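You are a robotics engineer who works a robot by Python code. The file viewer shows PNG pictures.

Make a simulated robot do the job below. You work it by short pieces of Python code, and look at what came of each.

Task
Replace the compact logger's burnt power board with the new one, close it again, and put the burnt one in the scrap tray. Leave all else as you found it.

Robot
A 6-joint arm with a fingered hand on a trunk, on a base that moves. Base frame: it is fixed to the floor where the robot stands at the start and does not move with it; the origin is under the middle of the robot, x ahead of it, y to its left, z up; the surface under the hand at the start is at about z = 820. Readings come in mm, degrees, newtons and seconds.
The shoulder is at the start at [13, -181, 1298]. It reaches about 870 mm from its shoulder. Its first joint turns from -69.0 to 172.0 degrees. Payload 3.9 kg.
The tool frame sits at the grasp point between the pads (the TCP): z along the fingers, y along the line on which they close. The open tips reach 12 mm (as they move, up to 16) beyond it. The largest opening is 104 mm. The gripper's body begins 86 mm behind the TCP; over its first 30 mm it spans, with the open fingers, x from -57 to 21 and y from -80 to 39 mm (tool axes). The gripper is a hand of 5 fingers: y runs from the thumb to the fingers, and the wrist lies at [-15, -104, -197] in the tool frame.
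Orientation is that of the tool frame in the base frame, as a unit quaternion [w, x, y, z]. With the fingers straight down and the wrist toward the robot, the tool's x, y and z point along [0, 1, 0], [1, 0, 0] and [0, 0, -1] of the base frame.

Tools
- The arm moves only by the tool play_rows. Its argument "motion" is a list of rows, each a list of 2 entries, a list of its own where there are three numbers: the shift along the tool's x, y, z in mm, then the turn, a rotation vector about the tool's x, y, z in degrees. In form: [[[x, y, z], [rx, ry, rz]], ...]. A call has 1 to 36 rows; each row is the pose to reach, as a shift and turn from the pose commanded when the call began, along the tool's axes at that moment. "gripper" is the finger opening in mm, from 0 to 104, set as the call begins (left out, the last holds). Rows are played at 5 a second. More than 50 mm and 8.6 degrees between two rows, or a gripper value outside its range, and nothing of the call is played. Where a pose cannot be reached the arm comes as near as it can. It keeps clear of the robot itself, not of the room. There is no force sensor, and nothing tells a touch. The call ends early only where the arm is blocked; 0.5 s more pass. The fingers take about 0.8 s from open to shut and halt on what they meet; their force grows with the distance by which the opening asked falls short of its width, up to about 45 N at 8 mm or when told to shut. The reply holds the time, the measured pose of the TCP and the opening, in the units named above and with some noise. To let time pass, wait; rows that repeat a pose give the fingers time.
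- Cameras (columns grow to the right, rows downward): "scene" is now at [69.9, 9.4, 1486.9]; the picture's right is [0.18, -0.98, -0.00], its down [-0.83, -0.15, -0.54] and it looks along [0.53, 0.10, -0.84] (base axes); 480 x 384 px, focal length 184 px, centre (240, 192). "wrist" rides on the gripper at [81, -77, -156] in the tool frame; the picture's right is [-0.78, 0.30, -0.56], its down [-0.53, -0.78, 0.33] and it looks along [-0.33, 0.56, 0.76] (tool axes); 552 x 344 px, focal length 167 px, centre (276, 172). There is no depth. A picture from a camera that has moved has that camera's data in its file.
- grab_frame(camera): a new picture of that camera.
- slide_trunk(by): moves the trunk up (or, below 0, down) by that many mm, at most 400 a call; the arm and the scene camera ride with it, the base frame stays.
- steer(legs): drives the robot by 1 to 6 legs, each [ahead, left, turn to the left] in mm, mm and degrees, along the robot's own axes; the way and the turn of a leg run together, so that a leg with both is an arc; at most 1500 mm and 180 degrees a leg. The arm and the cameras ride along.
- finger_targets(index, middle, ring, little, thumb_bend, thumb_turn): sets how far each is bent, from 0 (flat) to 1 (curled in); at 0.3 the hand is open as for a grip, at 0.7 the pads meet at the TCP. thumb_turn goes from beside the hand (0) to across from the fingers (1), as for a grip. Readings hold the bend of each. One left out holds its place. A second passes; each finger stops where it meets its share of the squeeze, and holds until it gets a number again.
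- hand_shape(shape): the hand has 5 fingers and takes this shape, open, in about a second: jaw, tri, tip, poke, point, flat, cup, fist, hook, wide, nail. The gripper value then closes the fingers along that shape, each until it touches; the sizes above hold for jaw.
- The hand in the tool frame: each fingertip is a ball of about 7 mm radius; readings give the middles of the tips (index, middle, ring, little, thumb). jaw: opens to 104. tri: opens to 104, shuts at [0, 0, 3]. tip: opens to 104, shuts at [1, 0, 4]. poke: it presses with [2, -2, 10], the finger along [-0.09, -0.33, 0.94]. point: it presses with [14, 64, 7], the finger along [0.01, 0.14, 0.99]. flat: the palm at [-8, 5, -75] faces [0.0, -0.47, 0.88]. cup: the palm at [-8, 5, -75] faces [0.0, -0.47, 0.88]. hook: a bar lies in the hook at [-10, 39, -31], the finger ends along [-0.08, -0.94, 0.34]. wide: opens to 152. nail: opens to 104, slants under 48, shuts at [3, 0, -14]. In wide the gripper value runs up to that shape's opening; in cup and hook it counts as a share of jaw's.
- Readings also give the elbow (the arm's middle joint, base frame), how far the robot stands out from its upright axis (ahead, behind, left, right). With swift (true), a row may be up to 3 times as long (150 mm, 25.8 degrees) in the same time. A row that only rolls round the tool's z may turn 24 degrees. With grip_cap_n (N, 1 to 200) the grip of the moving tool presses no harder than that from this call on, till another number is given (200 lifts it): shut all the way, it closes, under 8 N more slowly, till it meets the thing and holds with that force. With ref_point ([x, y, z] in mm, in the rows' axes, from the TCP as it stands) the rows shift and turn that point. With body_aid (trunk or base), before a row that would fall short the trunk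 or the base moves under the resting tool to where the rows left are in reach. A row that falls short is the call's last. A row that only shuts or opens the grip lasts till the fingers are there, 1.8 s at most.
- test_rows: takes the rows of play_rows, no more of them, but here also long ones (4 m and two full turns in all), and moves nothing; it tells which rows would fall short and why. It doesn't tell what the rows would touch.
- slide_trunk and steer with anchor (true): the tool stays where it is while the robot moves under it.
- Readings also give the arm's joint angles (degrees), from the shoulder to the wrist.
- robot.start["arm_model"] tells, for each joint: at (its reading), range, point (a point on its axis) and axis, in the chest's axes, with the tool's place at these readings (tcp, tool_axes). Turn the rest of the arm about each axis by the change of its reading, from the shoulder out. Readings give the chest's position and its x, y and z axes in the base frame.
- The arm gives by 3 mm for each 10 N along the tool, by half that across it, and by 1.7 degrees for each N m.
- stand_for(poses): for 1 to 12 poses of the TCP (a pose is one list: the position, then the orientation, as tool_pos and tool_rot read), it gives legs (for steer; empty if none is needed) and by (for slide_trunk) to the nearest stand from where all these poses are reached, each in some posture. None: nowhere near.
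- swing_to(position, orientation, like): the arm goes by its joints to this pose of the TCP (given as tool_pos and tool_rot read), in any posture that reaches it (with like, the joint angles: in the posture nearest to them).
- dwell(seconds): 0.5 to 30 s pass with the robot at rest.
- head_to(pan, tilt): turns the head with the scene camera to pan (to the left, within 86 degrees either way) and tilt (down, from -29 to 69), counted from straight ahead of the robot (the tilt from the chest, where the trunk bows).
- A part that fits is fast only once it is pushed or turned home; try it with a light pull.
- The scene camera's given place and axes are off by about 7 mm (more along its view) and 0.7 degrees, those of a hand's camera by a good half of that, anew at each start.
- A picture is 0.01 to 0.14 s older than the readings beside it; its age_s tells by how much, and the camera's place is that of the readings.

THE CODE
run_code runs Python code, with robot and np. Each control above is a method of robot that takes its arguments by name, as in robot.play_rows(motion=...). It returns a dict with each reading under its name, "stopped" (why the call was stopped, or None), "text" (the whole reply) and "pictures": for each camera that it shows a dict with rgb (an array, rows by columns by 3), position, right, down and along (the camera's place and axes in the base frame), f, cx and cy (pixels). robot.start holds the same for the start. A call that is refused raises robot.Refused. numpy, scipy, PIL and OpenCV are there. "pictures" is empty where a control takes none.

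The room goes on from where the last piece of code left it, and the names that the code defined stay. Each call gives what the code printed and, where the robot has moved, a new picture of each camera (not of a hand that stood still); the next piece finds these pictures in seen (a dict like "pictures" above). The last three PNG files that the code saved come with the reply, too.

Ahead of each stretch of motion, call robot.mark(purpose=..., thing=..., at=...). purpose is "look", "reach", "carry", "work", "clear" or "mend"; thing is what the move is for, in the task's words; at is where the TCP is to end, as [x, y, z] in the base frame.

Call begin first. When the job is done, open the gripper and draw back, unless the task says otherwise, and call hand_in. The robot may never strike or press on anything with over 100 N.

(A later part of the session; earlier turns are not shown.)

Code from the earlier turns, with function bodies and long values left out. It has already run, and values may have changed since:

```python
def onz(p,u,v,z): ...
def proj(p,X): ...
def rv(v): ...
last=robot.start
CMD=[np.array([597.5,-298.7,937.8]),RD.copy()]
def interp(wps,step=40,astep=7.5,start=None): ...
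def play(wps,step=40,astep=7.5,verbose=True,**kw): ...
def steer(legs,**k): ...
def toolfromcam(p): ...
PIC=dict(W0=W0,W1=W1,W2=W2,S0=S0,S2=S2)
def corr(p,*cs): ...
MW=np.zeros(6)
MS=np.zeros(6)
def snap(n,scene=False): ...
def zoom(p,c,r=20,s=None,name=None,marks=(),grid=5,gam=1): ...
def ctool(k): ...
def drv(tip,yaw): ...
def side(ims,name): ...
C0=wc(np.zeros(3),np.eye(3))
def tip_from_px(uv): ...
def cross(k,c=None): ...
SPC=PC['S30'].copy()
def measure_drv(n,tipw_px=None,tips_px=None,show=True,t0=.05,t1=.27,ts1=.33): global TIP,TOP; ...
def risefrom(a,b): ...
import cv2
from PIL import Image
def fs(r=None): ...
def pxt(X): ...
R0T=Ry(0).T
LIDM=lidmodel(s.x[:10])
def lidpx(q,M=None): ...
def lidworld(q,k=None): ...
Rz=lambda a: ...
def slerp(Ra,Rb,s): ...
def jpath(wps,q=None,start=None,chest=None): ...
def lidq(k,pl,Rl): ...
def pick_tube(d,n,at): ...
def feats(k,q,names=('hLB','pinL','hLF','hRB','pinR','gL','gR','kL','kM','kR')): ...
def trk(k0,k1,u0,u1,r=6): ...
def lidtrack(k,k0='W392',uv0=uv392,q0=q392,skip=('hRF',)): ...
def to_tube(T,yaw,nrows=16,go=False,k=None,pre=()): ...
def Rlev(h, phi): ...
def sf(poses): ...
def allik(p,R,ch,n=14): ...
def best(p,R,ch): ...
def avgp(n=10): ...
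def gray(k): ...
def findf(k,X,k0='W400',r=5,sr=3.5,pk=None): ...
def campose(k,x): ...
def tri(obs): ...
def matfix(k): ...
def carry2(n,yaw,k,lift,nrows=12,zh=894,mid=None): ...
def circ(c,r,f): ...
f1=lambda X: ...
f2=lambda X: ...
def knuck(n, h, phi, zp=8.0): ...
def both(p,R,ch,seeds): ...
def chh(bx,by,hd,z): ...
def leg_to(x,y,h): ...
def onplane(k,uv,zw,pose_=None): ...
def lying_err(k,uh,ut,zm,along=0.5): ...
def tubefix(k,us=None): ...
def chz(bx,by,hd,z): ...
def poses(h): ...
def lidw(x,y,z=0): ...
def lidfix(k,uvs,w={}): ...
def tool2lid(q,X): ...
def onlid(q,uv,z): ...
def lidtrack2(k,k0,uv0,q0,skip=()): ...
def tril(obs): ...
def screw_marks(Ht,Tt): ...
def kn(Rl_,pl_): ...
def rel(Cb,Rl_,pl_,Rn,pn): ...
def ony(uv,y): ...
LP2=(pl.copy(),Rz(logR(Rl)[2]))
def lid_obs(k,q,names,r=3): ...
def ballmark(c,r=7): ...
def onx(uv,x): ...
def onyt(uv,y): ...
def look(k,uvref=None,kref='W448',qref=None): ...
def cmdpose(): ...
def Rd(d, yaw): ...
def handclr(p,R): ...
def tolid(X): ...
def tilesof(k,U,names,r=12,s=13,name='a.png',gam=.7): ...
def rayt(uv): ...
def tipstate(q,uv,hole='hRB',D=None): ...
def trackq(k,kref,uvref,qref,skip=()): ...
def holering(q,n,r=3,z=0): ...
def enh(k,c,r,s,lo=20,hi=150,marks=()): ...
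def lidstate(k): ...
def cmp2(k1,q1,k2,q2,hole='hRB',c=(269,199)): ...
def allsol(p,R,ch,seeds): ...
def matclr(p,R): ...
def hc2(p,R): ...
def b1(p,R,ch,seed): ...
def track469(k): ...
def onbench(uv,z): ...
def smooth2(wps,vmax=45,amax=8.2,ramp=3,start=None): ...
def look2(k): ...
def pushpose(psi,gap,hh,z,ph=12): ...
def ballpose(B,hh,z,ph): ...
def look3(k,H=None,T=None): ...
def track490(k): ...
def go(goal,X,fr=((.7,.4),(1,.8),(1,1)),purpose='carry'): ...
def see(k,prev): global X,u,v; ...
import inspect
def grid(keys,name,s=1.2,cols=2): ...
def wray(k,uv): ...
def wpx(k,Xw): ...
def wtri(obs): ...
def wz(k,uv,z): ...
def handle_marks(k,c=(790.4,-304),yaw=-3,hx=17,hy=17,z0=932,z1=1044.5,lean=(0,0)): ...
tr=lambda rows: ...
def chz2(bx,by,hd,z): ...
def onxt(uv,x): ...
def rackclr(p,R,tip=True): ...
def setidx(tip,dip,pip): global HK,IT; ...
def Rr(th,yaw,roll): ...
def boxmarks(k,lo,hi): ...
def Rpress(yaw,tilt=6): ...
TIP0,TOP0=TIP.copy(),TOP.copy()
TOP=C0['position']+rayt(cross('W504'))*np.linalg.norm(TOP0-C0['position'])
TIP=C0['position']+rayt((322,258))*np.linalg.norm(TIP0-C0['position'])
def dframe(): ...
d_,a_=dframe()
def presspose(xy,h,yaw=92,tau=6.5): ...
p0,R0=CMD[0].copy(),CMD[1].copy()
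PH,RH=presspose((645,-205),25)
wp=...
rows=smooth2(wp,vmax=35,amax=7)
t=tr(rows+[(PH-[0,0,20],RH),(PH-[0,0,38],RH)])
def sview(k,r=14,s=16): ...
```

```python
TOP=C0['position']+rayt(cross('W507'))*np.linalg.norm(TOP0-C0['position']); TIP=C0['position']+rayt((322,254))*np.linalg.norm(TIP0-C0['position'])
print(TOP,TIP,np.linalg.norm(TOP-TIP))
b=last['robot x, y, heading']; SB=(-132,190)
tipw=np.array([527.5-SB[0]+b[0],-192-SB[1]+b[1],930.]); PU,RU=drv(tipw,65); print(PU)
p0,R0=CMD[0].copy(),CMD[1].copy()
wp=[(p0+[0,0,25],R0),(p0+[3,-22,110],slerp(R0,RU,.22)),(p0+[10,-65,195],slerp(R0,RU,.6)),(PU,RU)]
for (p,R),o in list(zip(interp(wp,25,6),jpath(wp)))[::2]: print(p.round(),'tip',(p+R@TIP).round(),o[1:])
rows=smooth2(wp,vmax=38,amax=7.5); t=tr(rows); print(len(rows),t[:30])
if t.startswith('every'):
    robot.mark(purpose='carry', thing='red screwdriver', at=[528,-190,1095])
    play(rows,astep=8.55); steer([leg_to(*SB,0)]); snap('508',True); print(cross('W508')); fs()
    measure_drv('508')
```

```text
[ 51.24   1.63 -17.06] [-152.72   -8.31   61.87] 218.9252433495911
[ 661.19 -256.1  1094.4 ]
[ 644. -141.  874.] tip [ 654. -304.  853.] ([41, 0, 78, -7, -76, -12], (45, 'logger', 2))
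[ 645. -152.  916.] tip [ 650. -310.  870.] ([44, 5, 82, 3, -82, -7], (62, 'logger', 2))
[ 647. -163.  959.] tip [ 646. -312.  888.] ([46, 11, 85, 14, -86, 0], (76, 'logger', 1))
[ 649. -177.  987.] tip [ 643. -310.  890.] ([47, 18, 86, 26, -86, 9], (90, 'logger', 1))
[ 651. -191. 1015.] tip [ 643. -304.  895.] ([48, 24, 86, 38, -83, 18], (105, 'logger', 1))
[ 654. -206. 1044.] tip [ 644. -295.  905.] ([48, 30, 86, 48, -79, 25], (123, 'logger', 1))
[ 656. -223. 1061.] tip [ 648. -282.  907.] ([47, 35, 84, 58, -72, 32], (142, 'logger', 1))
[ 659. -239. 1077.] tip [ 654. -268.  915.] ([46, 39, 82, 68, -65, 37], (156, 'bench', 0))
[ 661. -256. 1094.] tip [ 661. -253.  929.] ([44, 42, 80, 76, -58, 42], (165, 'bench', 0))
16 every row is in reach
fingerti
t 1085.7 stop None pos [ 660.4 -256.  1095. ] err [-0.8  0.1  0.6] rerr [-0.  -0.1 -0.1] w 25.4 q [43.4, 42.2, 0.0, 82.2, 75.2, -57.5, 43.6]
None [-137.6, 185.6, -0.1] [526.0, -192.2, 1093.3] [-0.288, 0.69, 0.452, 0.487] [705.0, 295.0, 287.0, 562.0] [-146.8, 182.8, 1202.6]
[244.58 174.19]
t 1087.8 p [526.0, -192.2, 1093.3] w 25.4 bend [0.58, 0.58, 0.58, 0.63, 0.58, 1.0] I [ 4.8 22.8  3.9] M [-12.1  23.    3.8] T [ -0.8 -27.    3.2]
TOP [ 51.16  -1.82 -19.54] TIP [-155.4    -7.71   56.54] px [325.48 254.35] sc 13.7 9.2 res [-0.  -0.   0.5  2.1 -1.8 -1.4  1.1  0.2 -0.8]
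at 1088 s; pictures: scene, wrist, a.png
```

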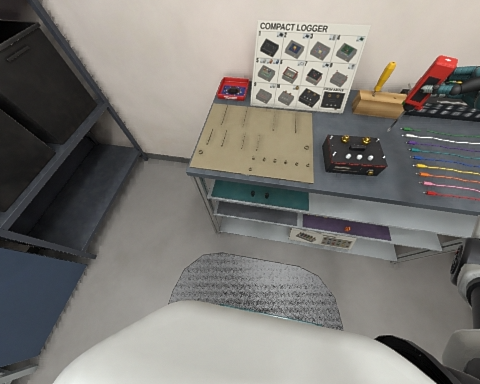

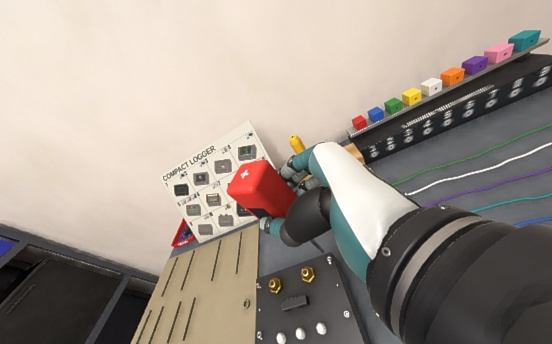

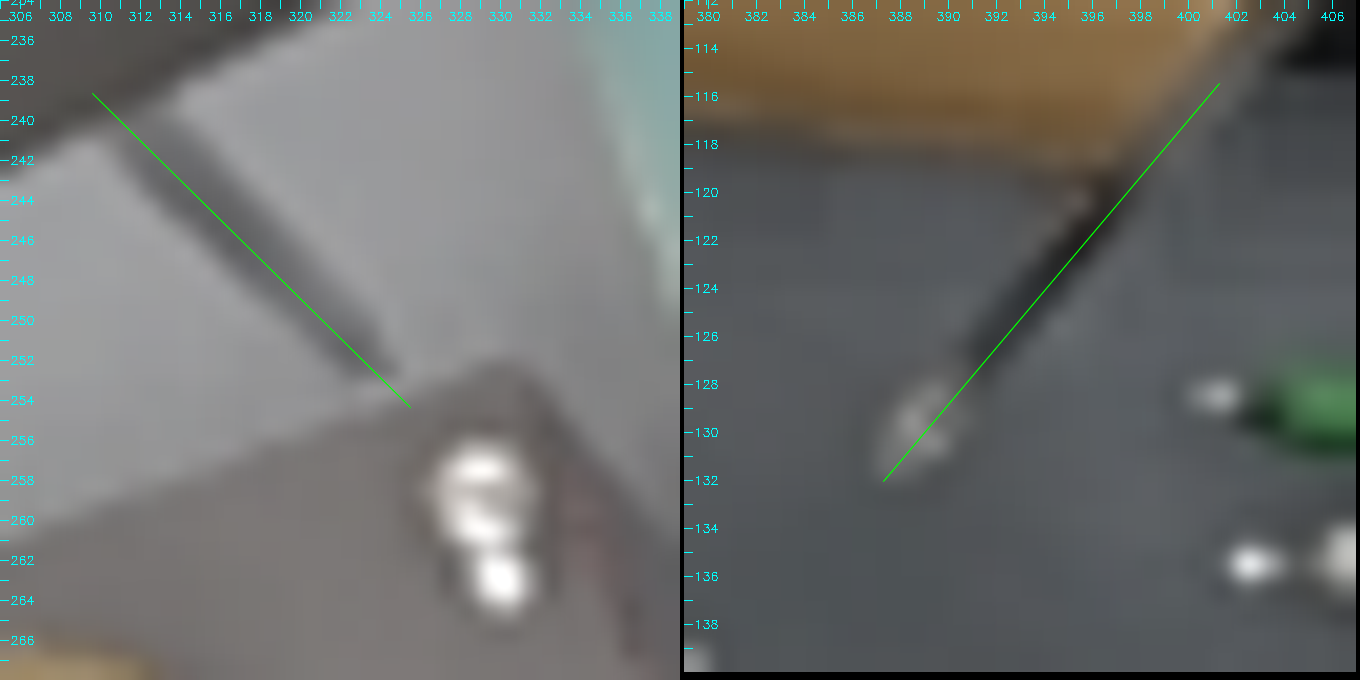

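```python
measure_drv('508',tipw_px=np.array([325.2,253.7]),tips_px=np.array([387.2,132.]),show=False)
kw,ks='W508','S508'; cw=corr(PIC[kw],MW); cs=corr(PIC[ks],MS,SPC)
NOM={'RB':(527.5,-192),'RF':(447.5,-196),'LF':(439,-34.5),'LB':(519.5,-30.4)}
ims=[];ims2=[]
for n,xy in NOM.items():
    Xs=np.r_[xy,890.3]; uw=proj(cw,Xs); us=proj(cs,Xs); print(n,uw,us)
    ims.append(zoom(kw,uw,(8,8),s=21,grid=1,gam=.8,marks=[uw]) if uw[1]<340 else np.zeros((336,336,3),np.uint8)); ims2.append(zoom(ks,us,(8,8),s=21,grid=1,gam=.8,marks=[us]))
Image.fromarray(np.vstack([np.hstack(ims),np.hstack(ims2)])).save('a.png')
p,R=ctool(kw); print('tip world',p+R@TIP,'axis',R@(TIP-TOP)/220.2,'head',onz(cw,329,258.6,890.3), 'C0 route',wz(kw,(329,258.6),890.3),toolfromcam(PIC[kw])[0]+toolfromcam(PIC[kw])[1]@TIP)
```

```text
TOP [ 51.26  -2.13 -19.97] TIP [-155.03   -7.36   56.75] px [325.27 254.05] sc 13.6 9.0 res [-0.1 -0.1  0.6  2.4 -1.6 -2.   0.5  0.7 -0.8  0.2  0.9  0.2 -0.3]
RB [330.23 261.14] [378.79 139.76]
RF [348.85 316.17] [384.58 157.06]
LF [259.17 338.66] [334.94 153.35]
LB [258.63 285.59] [332.1  136.49]
tip world [ 525.27 -195.61  929.09] axis [ 0.01 -0.02 -1.  ] head [ 532.35 -191.08  890.3 ] C0 route [ 532.35 -191.08  890.3 ] [ 525.27 -195.61  929.09]
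at 1088 s; pictures: a.png
```

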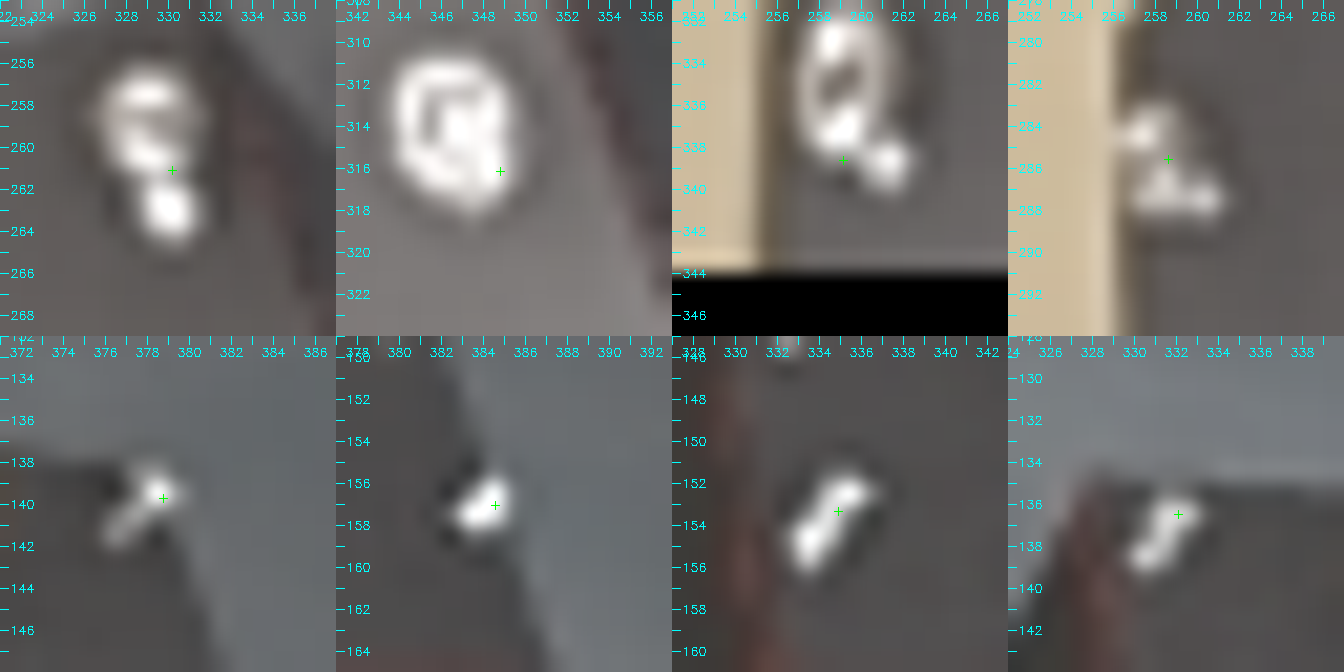

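```python
HEAD={'RB':wz(kw,(329,258.6),890.3),'RF':wz(kw,(346.7,313.8),890.3),'LF':wz(kw,(259.2,334.8),890.3),'LB':wz(kw,(258.2,284.5),890.3)}; print(HEAD)
def tippose(k,goal,plumb=True):
    """commanded pose that puts the tip at goal (world as seen in wrist picture k)"""
    p,R=toolfromcam(PIC[k]); t=p+R@TIP; ax=R@(TIP-TOP); ax/=np.linalg.norm(ax)
    dR=rv(np.degrees(np.cross(ax,[0,0,-1.]))) if plumb else np.eye(3)
    Rn=dR@CMD[1]; tc=CMD[0]+CMD[1]@TIP+(np.asarray(goal,float)-t)
    return tc-Rn@TIP,Rn
def tipview(n,prev=None):
    kw,ks='W'+n,'S'+n; p,R=toolfromcam(PIC[kw]); cs=corr(PIC[ks],MS,SPC); c=pxt(TIP)[0]; us=proj(cs,p+R@TIP)
    print('tip world',(p+R@TIP).round(1),'cross',cross(kw).round(2),'px',c.round(1))
    ims=[zoom(kw,c-[2,2],(14,14),s=18,grid=1,gam=.7,marks=[c]),enh(kw,c,(7,7),36,lo=30,hi=255),zoom(ks,us+[2,-3],(9,9),s=22,grid=1,gam=.7,marks=[us])]
    side(ims,'a.png')
pg,Rg=tippose('W508',HEAD['RB']+[-.3,0,4.5])
robot.mark(purpose='work', thing='lid screw', at=pg.round(1).tolist())
play(smooth2([(pg+[0,0,12],Rg),(pg,Rg)],vmax=14,ramp=2)); snap('509',True); tipview('509')
```

```text
{'RB': array([ 532.35, -191.08,  890.3 ]), 'RF': array([ 450.55, -193.88,  890.3 ]), 'LF': array([443.86, -34.39, 890.3 ]), 'LB': array([521.74, -29.22, 890.3 ])}
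t 1089.1 stop None pos [ 534.3 -191.2 1059.6] err [-1.   0.3  0.1] rerr [-0.2  0.   0. ] w 25.4 q [42.7, 40.0, 0.0, 77.9, 76.2, -55.9, 39.4]
tip world [ 530.8 -192.4  893.4] cross [244.62 174.2 ] px [325.3 254.1]
at 1089 s; pictures: scene, wrist, a.png
```

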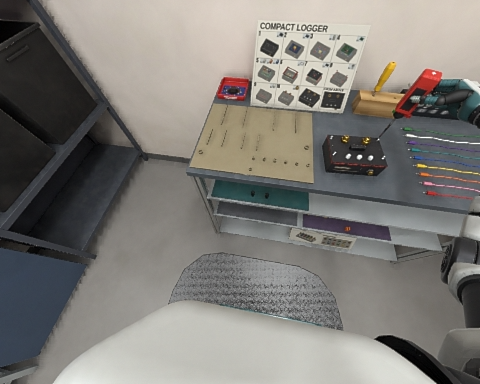

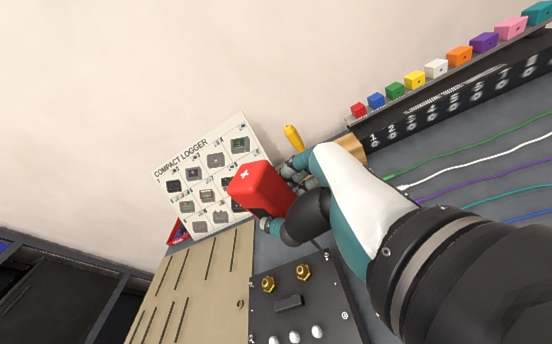

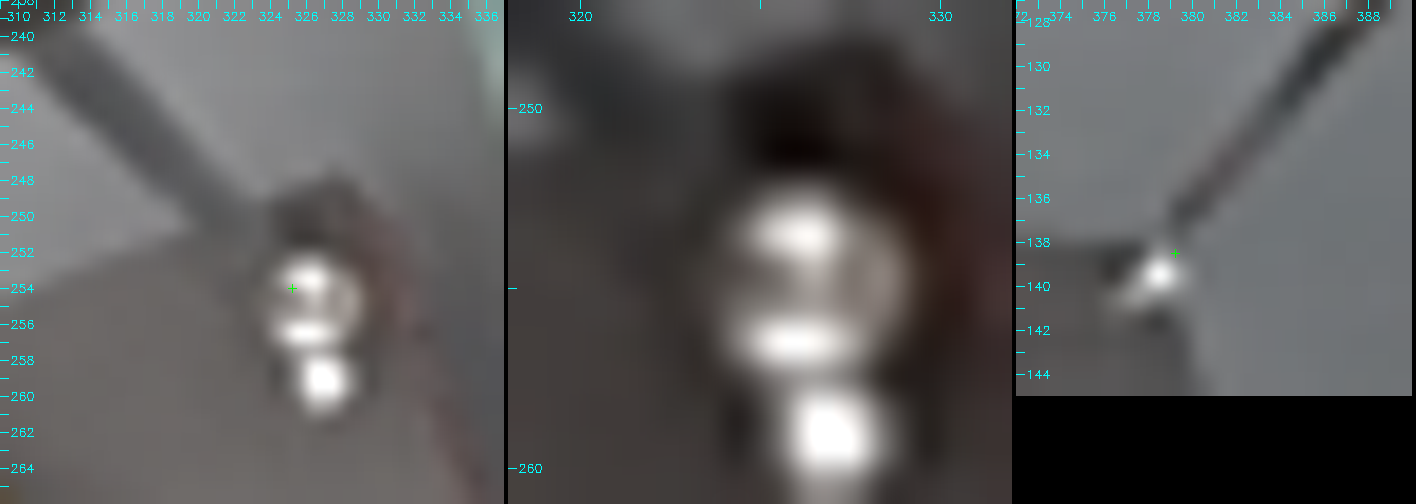

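```python
def aim2(n,huv,z=890.3,tuv=None):
    k='W'+n; p,R=toolfromcam(PIC[k]); t=p+R@(TIP if tuv is None else tip_from_px(tuv)); g=wz(k,huv,z); print('head',g.round(1),'tip',t.round(1),'head-tip',(g-t).round(2)); return g
g=aim2('509',(326.4,254.8)); aim2('509',(326.4,254.8),tuv=(325.2,253.7))
cs=corr(PIC['S509'],MS,SPC); 
for d in np.eye(3): print(d,proj(cs,g+d)-proj(cs,g),wpx('W509',g+d)[0]-wpx('W509',g)[0])
print(proj(cs,g))
measure_drv('509',t0=.1,t1=.27)
```

```text
head [ 530.3 -193.2  890.3] tip [ 530.8 -192.4  893.4] head-tip [-0.43 -0.8  -3.07]
head [ 530.3 -193.2  890.3] tip [ 550.3 -181.   848.4] head-tip [-19.98 -12.14  41.87]
[1. 0. 0.] [-0.05 -0.2 ] [-0.16 -0.59]
[0. 1. 0.] [-0.3  -0.03] [-0.54  0.16]
[0. 0. 1.] [ 0.18 -0.21] [-0.2 -0.2]
[378.95 139.29]
TOP [ 51.34  -1.9  -19.82] TIP [-154.14   -6.34   59.23] px [323.88 253.18] sc 9.0 12.9 res [-0.  -0.4  0.   2.3 -2.   0.4 -0.3 -0.1  0.9]
at 1089 s; pictures: a.png
```

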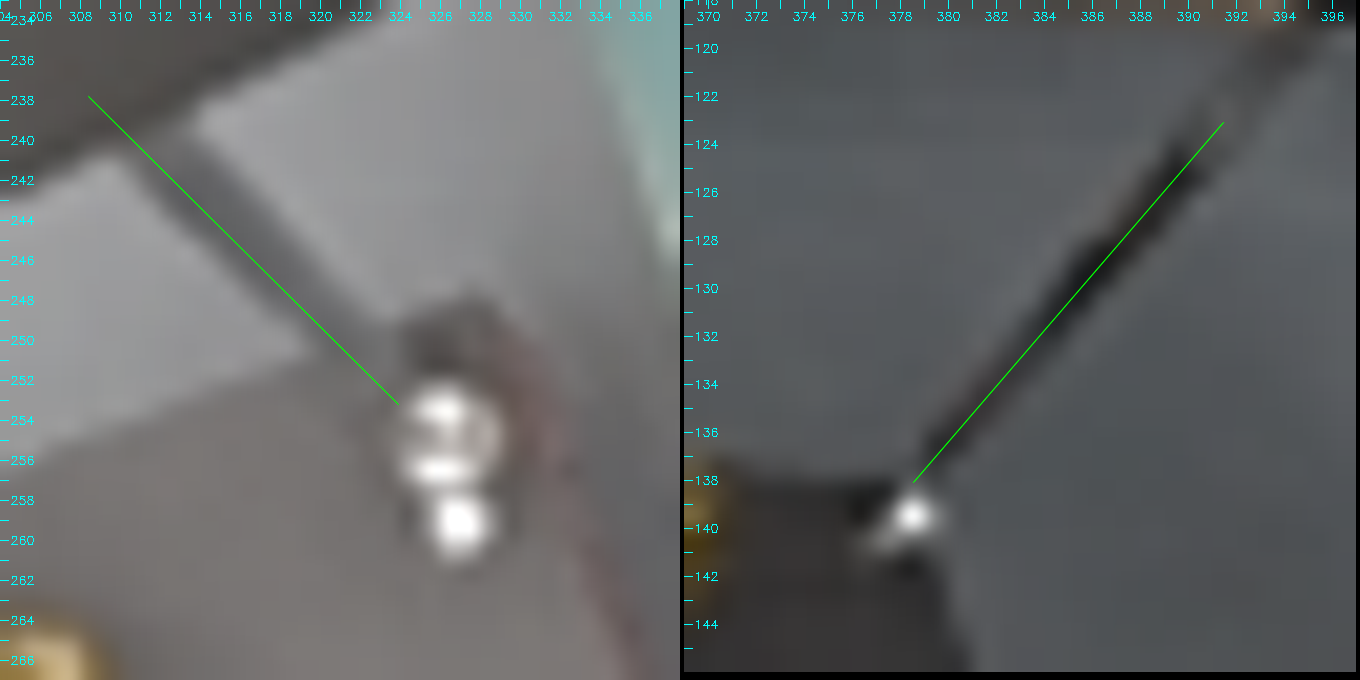

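```python
def tip_from_px(uv): return C0['position']+rayt(uv)*np.linalg.norm(TIP-C0['position'])
TIP=tip_from_px((324.7,253.5)); print(TIP,np.linalg.norm(TIP-TOP))
g=aim2('509',(326.4,254.8))
p0,R0=CMD[0].copy(),CMD[1].copy(); d=np.array([-.7,-1.5,0])
play([(p0+d+[0,0,-1],R0,60),(p0+d+[0,0,-3],R0,60),(p0+d+[0,0,-5.5],R0,60)]); snap('510',True); tipview('510')
```

```text
[-155.12   -6.48   58.23] 220.76002315778646
head [ 530.3 -193.2  890.3] tip [ 532.1 -191.5  892.8] head-tip [-1.82 -1.66 -2.49]
t 1090.0 stop None pos [ 534.7 -192.9 1053.8] err [ 0.1  0.1 -0.2] rerr [-0.2 -0.   0.1] w 25.4 q [42.3, 40.1, 0.0, 77.5, 76.8, -55.5, 38.6]
tip world [ 532.1 -193.1  889.3] cross [244.45 174.3 ] px [324.7 253.5]
at 1090 s; pictures: scene, wrist, a.png
```

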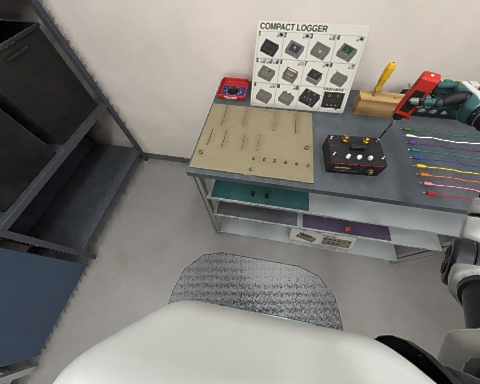

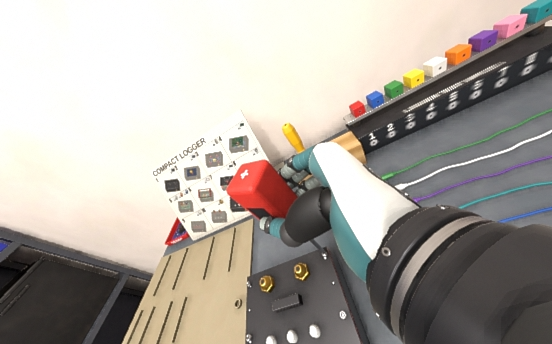

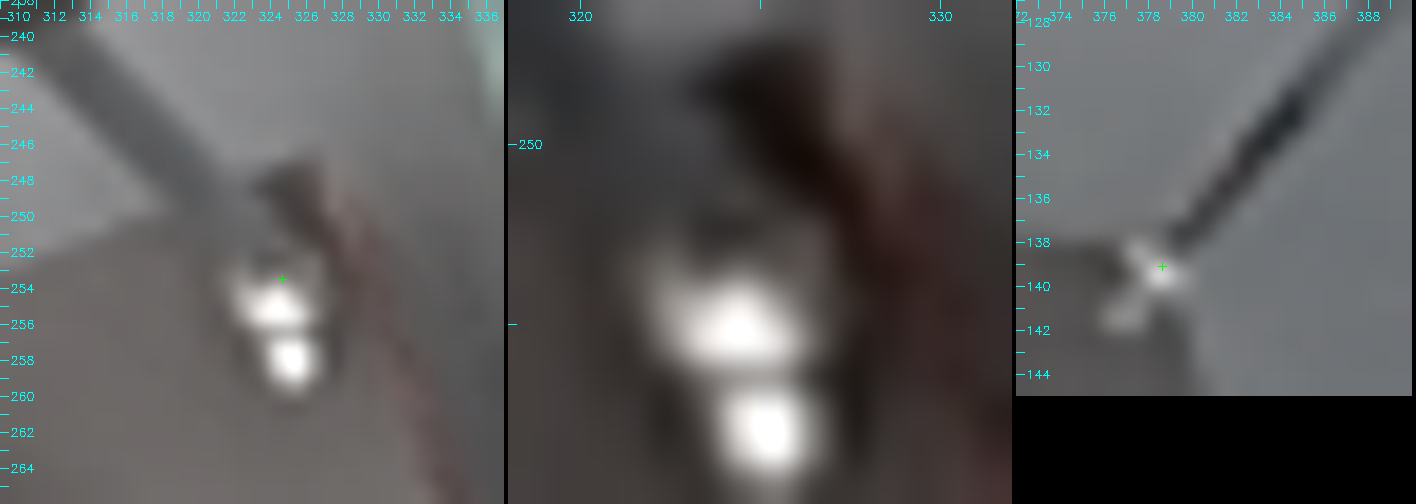

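```python
def push(dzs,n,ref,dxy=(0,0)):
    p0,R0=CMD[0].copy(),CMD[1].copy(); m=len(dzs)
    play([(p0+[dxy[0]*min(1,(i+1)/3),dxy[1]*min(1,(i+1)/3),-z],R0,60) for i,z in enumerate(dzs)]); snap(n,True)
    print('cmd z',CMD[0][2].round(1),'nose rise',risefrom('S'+ref,'S'+n),'tips',last['fingertips'][0],last['fingertips'][4]); tipview(n)
push([2,4,6,7,7.5,8,8.5,9],'511','510')
```

```text
t 1091.7 stop None pos [ 534.4 -193.5 1051. ] err [-0.2 -0.5  6. ] rerr [-0.4 -0.6  0.1] w 25.4 q [42.3, 39.9, 0.0, 76.5, 77.5, -55.0, 37.0]
cmd z 1045.0 nose rise -1.8 tips [4.5, 23.3, 4.8] [-0.2, -27.3, 2.3]
tip world [ 533.3 -192.7  884.9] cross [243.06 173.03] px [324.7 253.5]
at 1093 s; pictures: scene, wrist, a.png
```

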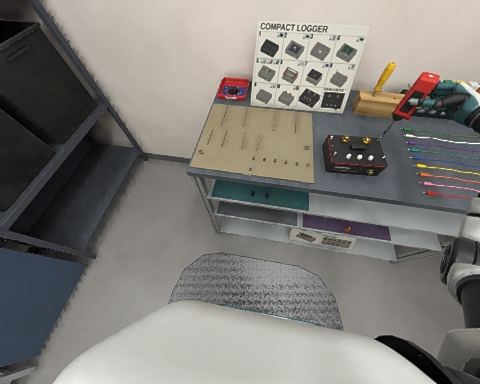

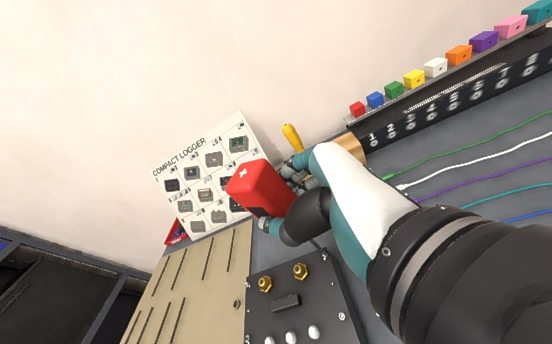

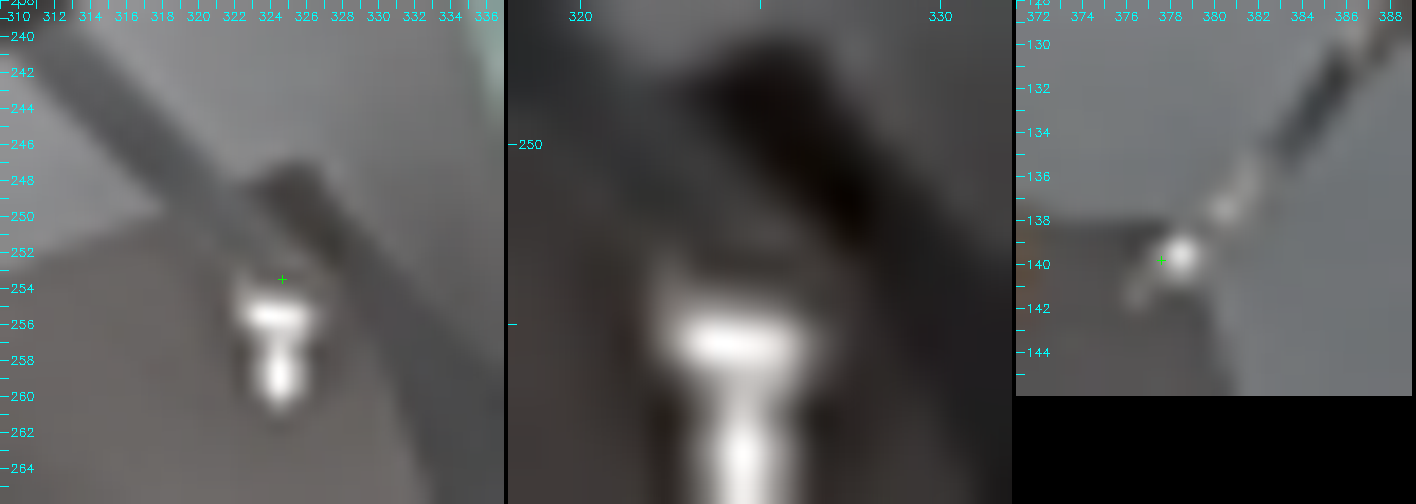

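```python
push(list(np.linspace(.3,3,10))+[3,3],'512','510')
```

```text
t 1098.1 stop None pos [ 534.3 -194.1 1047.5] err [-0.3 -1.1  5.5] rerr [ 0.3 -0.2  0.1] w 25.0 q [42.0, 39.8, 0.0, 76.3, 77.8, -54.8, 37.1]
cmd z 1042.0 nose rise -7.7 tips [5.8, 23.2, 3.9] [-0.2, -27.3, 2.3]
tip world [ 532.3 -190.6  881.6] cross [242.32 173.03] px [324.7 253.5]
at 1099 s; pictures: scene, wrist, a.png
```

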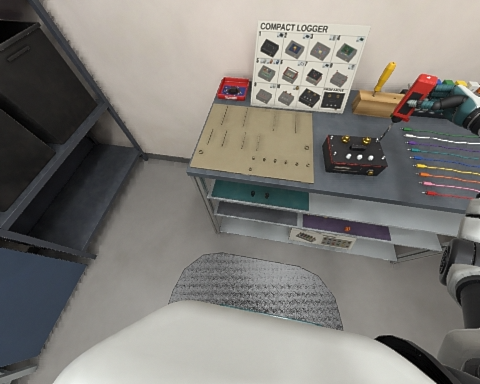

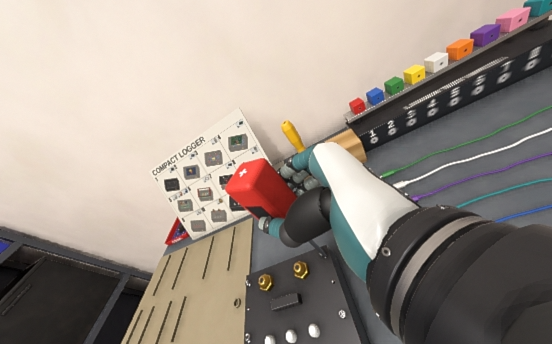

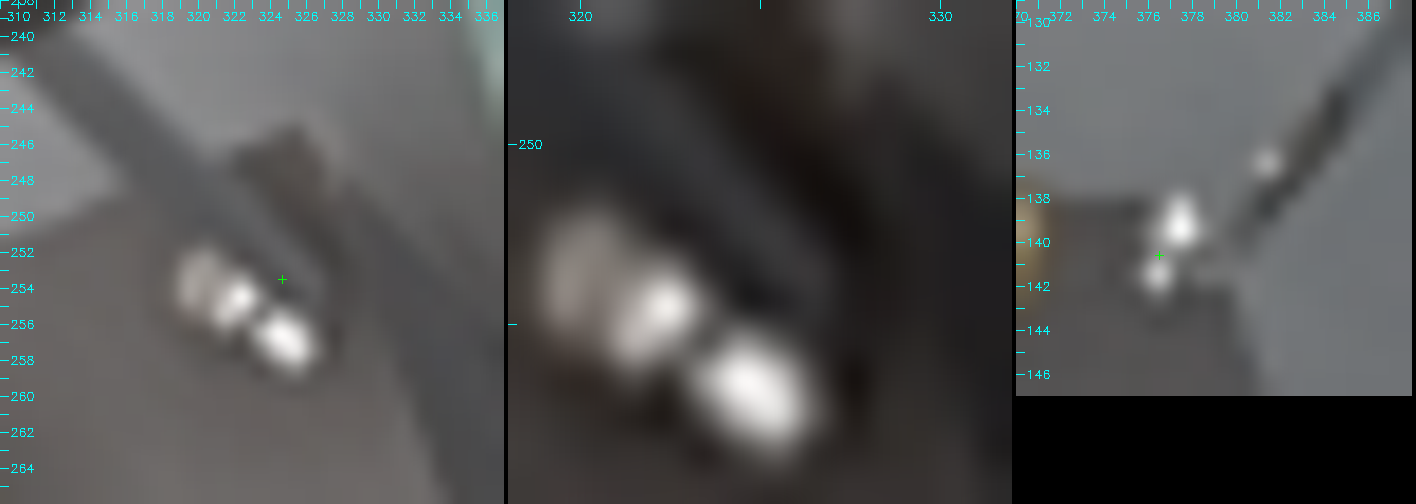

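```python
p0,R0=CMD[0].copy(),CMD[1].copy()
robot.mark(purpose='mend', thing='lid screw', at=(p0+[0,0,27]).round(1).tolist())
play([(p0+[0,-.5,z],R0,60) for z in (4,9,16,23,27)]); snap('513',True); tipview('513')
ims=[zoom('W'+k,(322,258),(17,17),s=10,gam=.7) for k in ('508','509','510','511','512','513')]
ims2=[zoom('S'+k,(378,139),(8,8),s=21,gam=.7,grid=1) for k in ('508','509','510','511','512','513')]
Image.fromarray(np.vstack([np.hstack(ims[:3]),np.hstack(ims[3:])])).save('b.png'); Image.fromarray(np.vstack([np.hstack(ims2[:3]),np.hstack(ims2[3:])])).save('c.png')
print(LIDM); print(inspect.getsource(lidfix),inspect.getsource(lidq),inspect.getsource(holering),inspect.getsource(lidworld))
```

```text
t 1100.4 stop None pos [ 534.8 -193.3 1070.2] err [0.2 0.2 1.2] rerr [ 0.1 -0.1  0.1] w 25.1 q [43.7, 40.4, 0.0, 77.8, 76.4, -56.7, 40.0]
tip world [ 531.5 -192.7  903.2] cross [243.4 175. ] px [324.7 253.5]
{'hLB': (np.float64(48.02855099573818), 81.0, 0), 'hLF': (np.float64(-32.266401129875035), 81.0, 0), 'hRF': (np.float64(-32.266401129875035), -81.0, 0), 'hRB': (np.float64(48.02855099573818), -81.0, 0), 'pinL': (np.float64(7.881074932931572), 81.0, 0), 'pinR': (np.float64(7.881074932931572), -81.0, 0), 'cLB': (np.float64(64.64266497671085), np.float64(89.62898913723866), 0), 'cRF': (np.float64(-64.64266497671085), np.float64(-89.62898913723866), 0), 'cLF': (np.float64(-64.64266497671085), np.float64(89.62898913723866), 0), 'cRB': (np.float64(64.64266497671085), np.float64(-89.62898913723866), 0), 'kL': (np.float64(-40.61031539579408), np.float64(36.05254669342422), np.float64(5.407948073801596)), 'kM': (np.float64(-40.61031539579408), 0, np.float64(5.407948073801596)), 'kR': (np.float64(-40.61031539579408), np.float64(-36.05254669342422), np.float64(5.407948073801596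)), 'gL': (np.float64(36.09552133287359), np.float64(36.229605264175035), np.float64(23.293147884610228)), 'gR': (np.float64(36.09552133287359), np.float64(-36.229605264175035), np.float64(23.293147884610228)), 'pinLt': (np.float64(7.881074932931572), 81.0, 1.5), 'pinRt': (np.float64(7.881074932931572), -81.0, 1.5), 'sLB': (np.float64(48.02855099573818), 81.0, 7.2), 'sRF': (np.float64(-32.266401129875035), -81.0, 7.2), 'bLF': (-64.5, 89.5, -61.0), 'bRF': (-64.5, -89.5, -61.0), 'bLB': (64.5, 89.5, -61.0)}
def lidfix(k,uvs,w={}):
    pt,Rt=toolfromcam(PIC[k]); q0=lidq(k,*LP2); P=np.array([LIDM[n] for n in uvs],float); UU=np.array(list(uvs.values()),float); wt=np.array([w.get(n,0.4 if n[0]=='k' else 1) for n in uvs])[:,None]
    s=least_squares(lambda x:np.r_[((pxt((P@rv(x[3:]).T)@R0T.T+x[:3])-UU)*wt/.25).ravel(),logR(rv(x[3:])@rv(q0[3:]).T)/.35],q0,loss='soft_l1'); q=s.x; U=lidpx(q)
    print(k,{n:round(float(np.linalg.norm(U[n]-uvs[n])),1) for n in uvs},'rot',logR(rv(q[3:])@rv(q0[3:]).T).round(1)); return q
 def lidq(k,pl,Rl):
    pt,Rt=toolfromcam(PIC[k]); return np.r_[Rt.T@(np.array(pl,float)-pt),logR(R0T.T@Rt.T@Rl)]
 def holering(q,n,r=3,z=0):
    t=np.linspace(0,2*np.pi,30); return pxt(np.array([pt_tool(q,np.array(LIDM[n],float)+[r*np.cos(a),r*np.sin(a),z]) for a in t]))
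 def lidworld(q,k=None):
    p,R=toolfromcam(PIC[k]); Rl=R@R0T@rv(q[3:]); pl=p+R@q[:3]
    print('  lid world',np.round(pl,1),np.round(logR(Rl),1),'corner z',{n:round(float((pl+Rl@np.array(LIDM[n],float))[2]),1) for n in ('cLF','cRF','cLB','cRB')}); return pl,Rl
at 1100 s; pictures: scene, wrist, a.png, b.png, c.png
```

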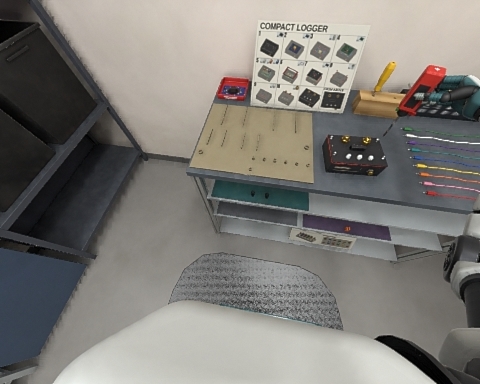

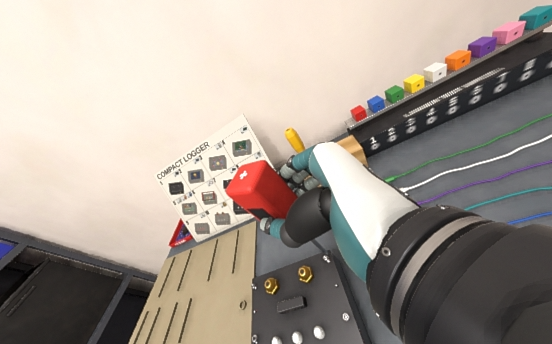

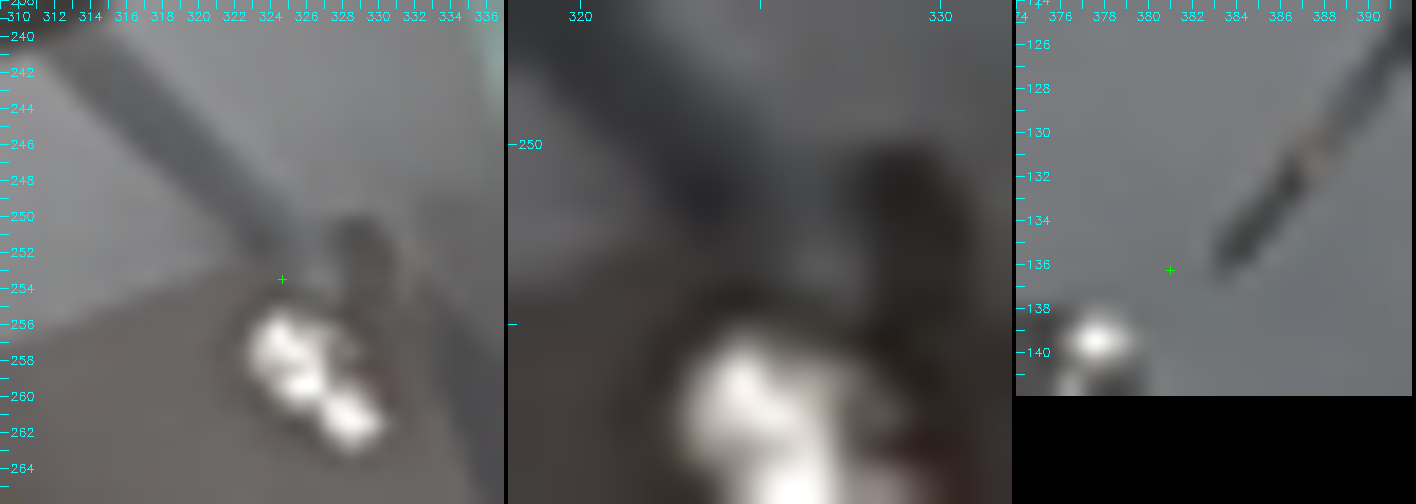

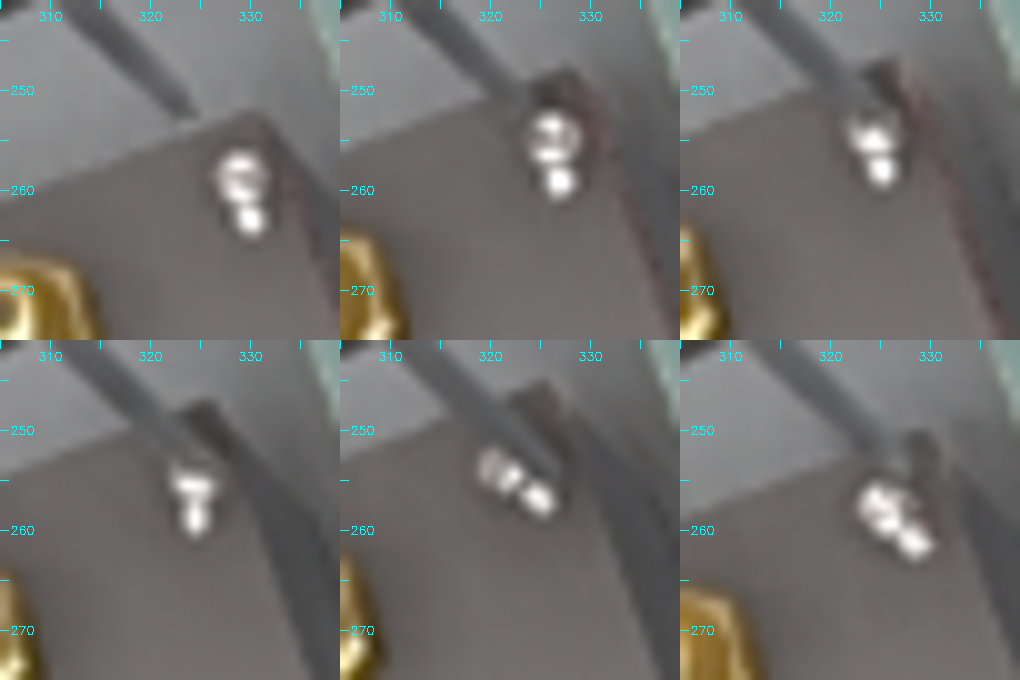

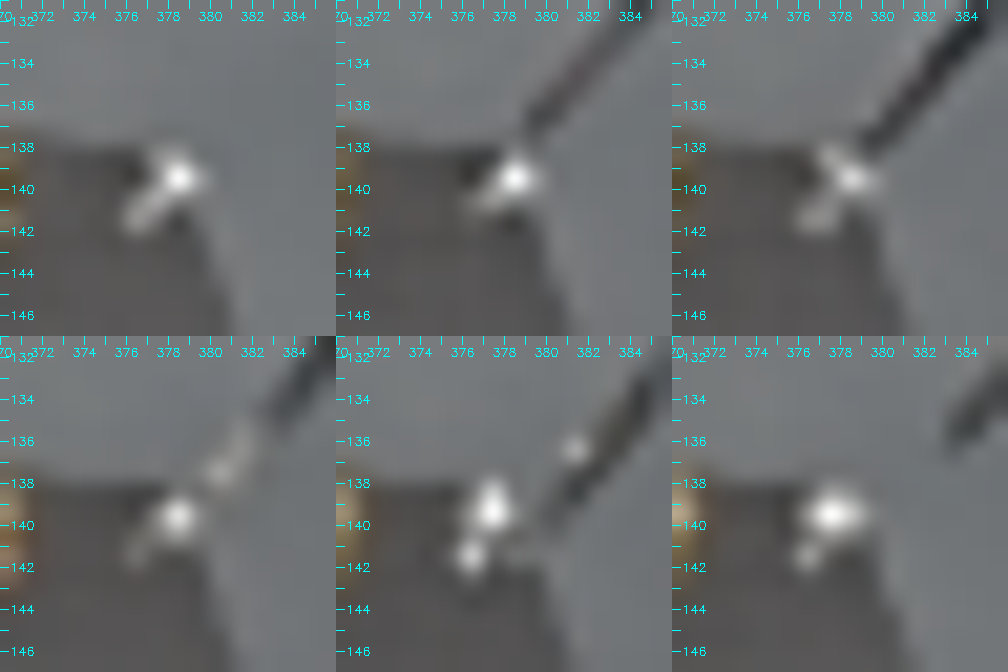

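```python
print(LP2)
q=lidq('W513',np.array([479.5,-113.5,881.5]),Rz(3.1)); U=lidpx(q)
zoom('W513',(305,295),(62,50),s=11,gam=.75,marks=[U[n] for n in ('cRB','cLB','gL','gR','kL','kM','kR','pinLt','pinRt')]+[holering(q,n) for n in ('hRB','hRF','hLB','hLF')],name='a.png')
print({n:U[n].round(1) for n in U})
```

```text
(array([ 475.91, -113.74,  881.39]), array([[ 1.  , -0.05,  0.  ],
       [ 0.05,  1.  ,  0.  ],
       [ 0.  ,  0.  ,  1.  ]]))
a.png origin 243 245 scale 11
{'hLB': array([256.1, 284.2]), 'hLF': array([256.5, 338.2]), 'hRF': array([347.9, 314.4]), 'hRB': array([328.6, 257.7]), 'pinL': array([256.3, 308.5]), 'pinR': array([337.1, 282.8]), 'cLB': array([252.8, 276.6]), 'cRF': array([365.5, 345.3]), 'cLF': array([252.2, 368.4]), 'cRB': array([329.7, 247.2]), 'kL': array([277.8, 339.3]), 'kM': array([298. , 334.3]), 'kR': array([319.8, 328.9]), 'gL': array([268.2, 281.2]), 'gR': array([302.6, 268.7]), 'pinLt': array([255.8, 308.3]), 'pinRt': array([336.8, 282.5]), 'sLB': array([254. , 283.3]), 'sRF': array([346.5, 313.6]), 'bLF': array([273.4, 367.1]), 'bRF': array([374.8, 347.1]), 'bLB': array([268.6, 283.8])}
at 1100 s; pictures: a.png
```

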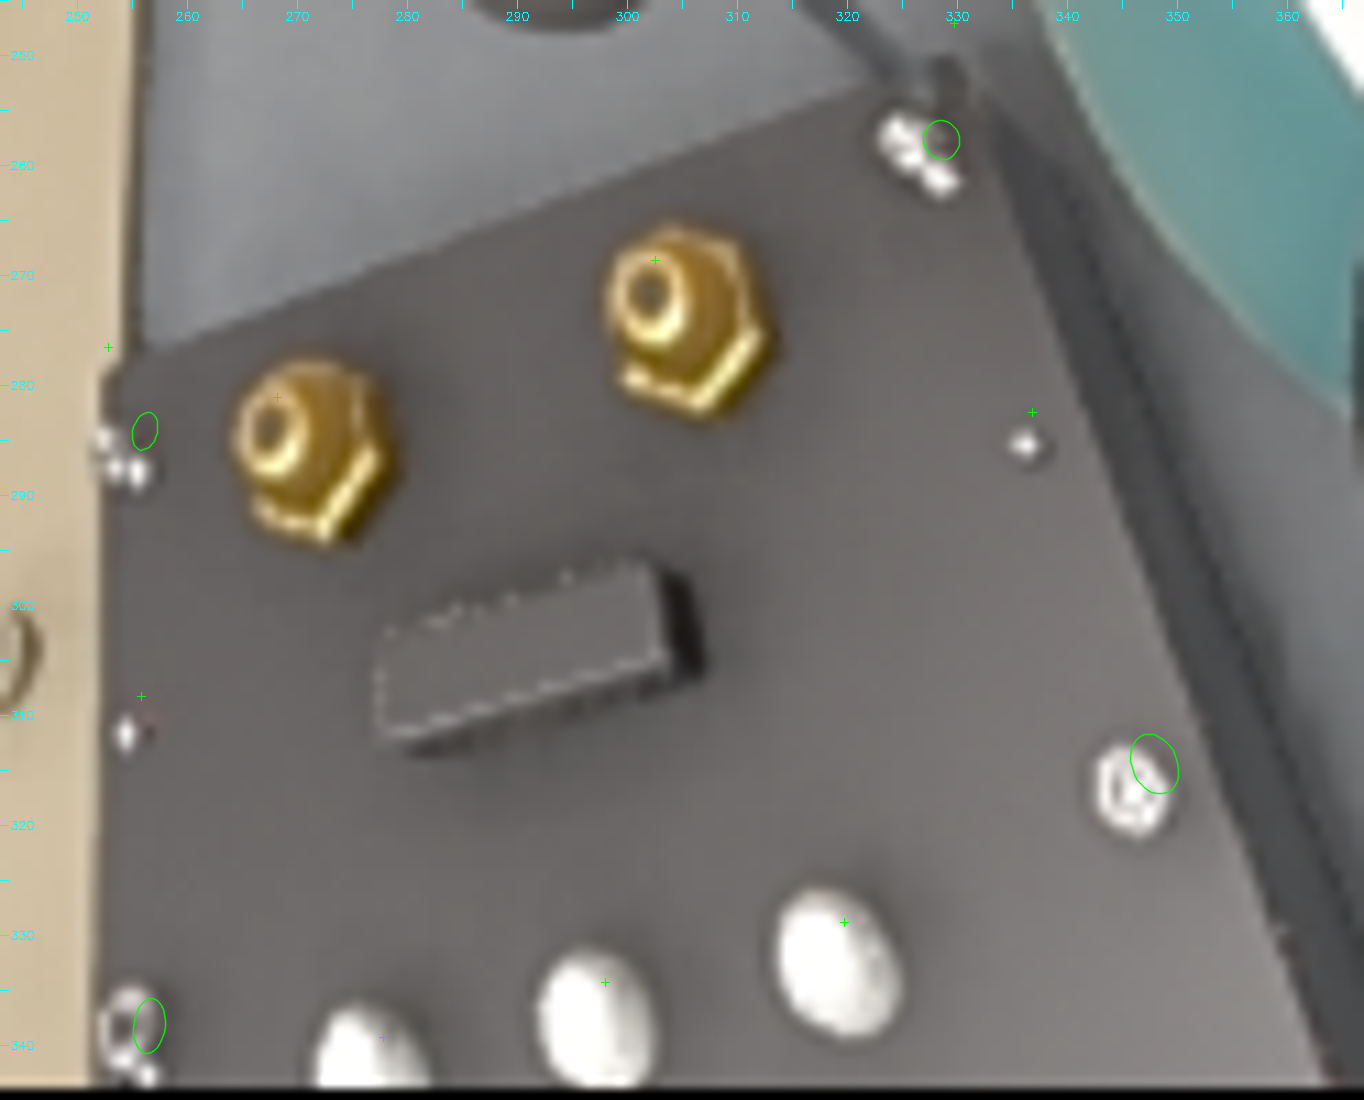

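```python
uv513={'gR':(302.1,271.8),'gL':(267.5,284.2),'pinRt':(336.1,285.3),'pinLt':(254.4,311.6),'kR':(319.2,332.5),'kM':(297.2,337.9),'cRB':(329.4,249.9),'cLB':(252.3,279.2)}
q513=lidfix('W513',uv513); lidworld(q513,'W513')
def scr_tiles(k,q,names=('hRB','hRF','hLF','hLB'),r=8,s=21):
    ims=[];ims2=[]
    for n in names:
        c=lidpx(q)[n]-[1,1]; ims.append(zoom(k,c,(r,r),s=s,grid=1,gam=.9)); ims2.append(zoom(k,c,(r,r),s=s,grid=1,gam=.9,marks=[holering(q,n,2,0),holering(q,n,4,8.7)]))
    return np.vstack([np.hstack(ims),np.hstack(ims2)])
Image.fromarray(scr_tiles('W513',q513)).save('a.png')
def trackL(k,kref='W513',uvref=None,qref=None):
    uvref=uvref or uv513; qref=q513 if qref is None else qref
    pt,Rt=toolfromcam(PIC[kref]); plw=pt+Rt@qref[:3]; Rlw=Rt@R0T@rv(qref[3:]); U=lidpx(lidq(k,plw,Rlw)); U0=lidpx(qref); o={}
    for n in uvref:
        if n[0]=='c': continue
        try: c,uu=trk(kref,k,uvref[n],U[n]+np.array(uvref[n])-U0[n],r=7 if n[0]=='k' else 5)
        except Exception as e: continue
        if c>0.8: o[n]=uu-(np.array(uvref[n])-U0[n])
    return lidfix(k,o)
ims=[]
for k in ('W508','W509','W510','W511','W512'):
    q=trackL(k); lidworld(q,k); ims.append(scr_tiles(k,q,('hRB',),r=7,s=19))
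Image.fromarray(np.hstack(ims)).save('b.png')
```

```text
W513 {'gR': 0.2, 'gL': 0.1, 'pinRt': 0.5, 'pinLt': 0.7, 'kR': 0.2, 'kM': 0.2, 'cRB': 0.2, 'cLB': 0.2} rot [ 0.   0.4 -0.1]
  lid world [ 475.7 -110.8  879.9] [0.1 0.2 3.3] corner z {'cLF': 880.2, 'cRF': 879.9, 'cLB': 879.8, 'cRB': 879.5}
W508 {'gR': 0.4, 'gL': 0.1, 'pinRt': 0.1, 'pinLt': 0.3, 'kR': 0.4, 'kM': 0.5} rot [-0.2  0.2  0.2]
  lid world [ 477.8 -109.8  880.6] [-0.2 -0.   3.2] corner z {'cLF': 880.2, 'cRF': 880.9, 'cLB': 880.3, 'cRB': 880.9}
W509 {'gR': 0.1, 'gL': 0.4, 'pinRt': 0.3, 'pinLt': 0.1, 'kR': 0.3, 'kM': 0.8} rot [-0.   0.1  0.2]
  lid world [ 476.1 -111.3  880.2] [-0.1 -0.1  3.1] corner z {'cLF': 880.0, 'cRF': 880.3, 'cLB': 880.2, 'cRB': 880.4}
W510 {'gR': 0.3, 'gL': 0.2, 'pinRt': 0.4, 'pinLt': 0.1, 'kR': 0.3, 'kM': 0.9} rot [-0.1  0.2  0.2]
  lid world [ 476.5 -111.3  881.2] [-0.2 -0.   3.1] corner z {'cLF': 880.9, 'cRF': 881.4, 'cLB': 881.0, 'cRB': 881.5}
W511 {'gR': 0.2, 'gL': 0.1, 'pinRt': 0.1, 'pinLt': 0.3, 'kR': 0.4, 'kM': 0.2} rot [-0.1  0.3  0. ]
  lid world [ 476.1 -110.5  879.7] [-0.   0.1  3.2] corner z {'cLF': 879.7, 'cRF': 879.8, 'cLB': 879.5, 'cRB': 879.6}
W512 {'gR': 0.1, 'gL': 0.1, 'pinRt': 0.0, 'pinLt': 0.2, 'kR': 0.1, 'kM': 0.4} rot [-0.   0.3  0. ]
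  lid world [ 476.8 -109.8  879.4] [0.  0.1 3.2] corner z {'cLF': 879.6, 'cRF': 879.5, 'cLB': 879.3, 'cRB': 879.3}
at 1100 s; pictures: a.png, b.png
```

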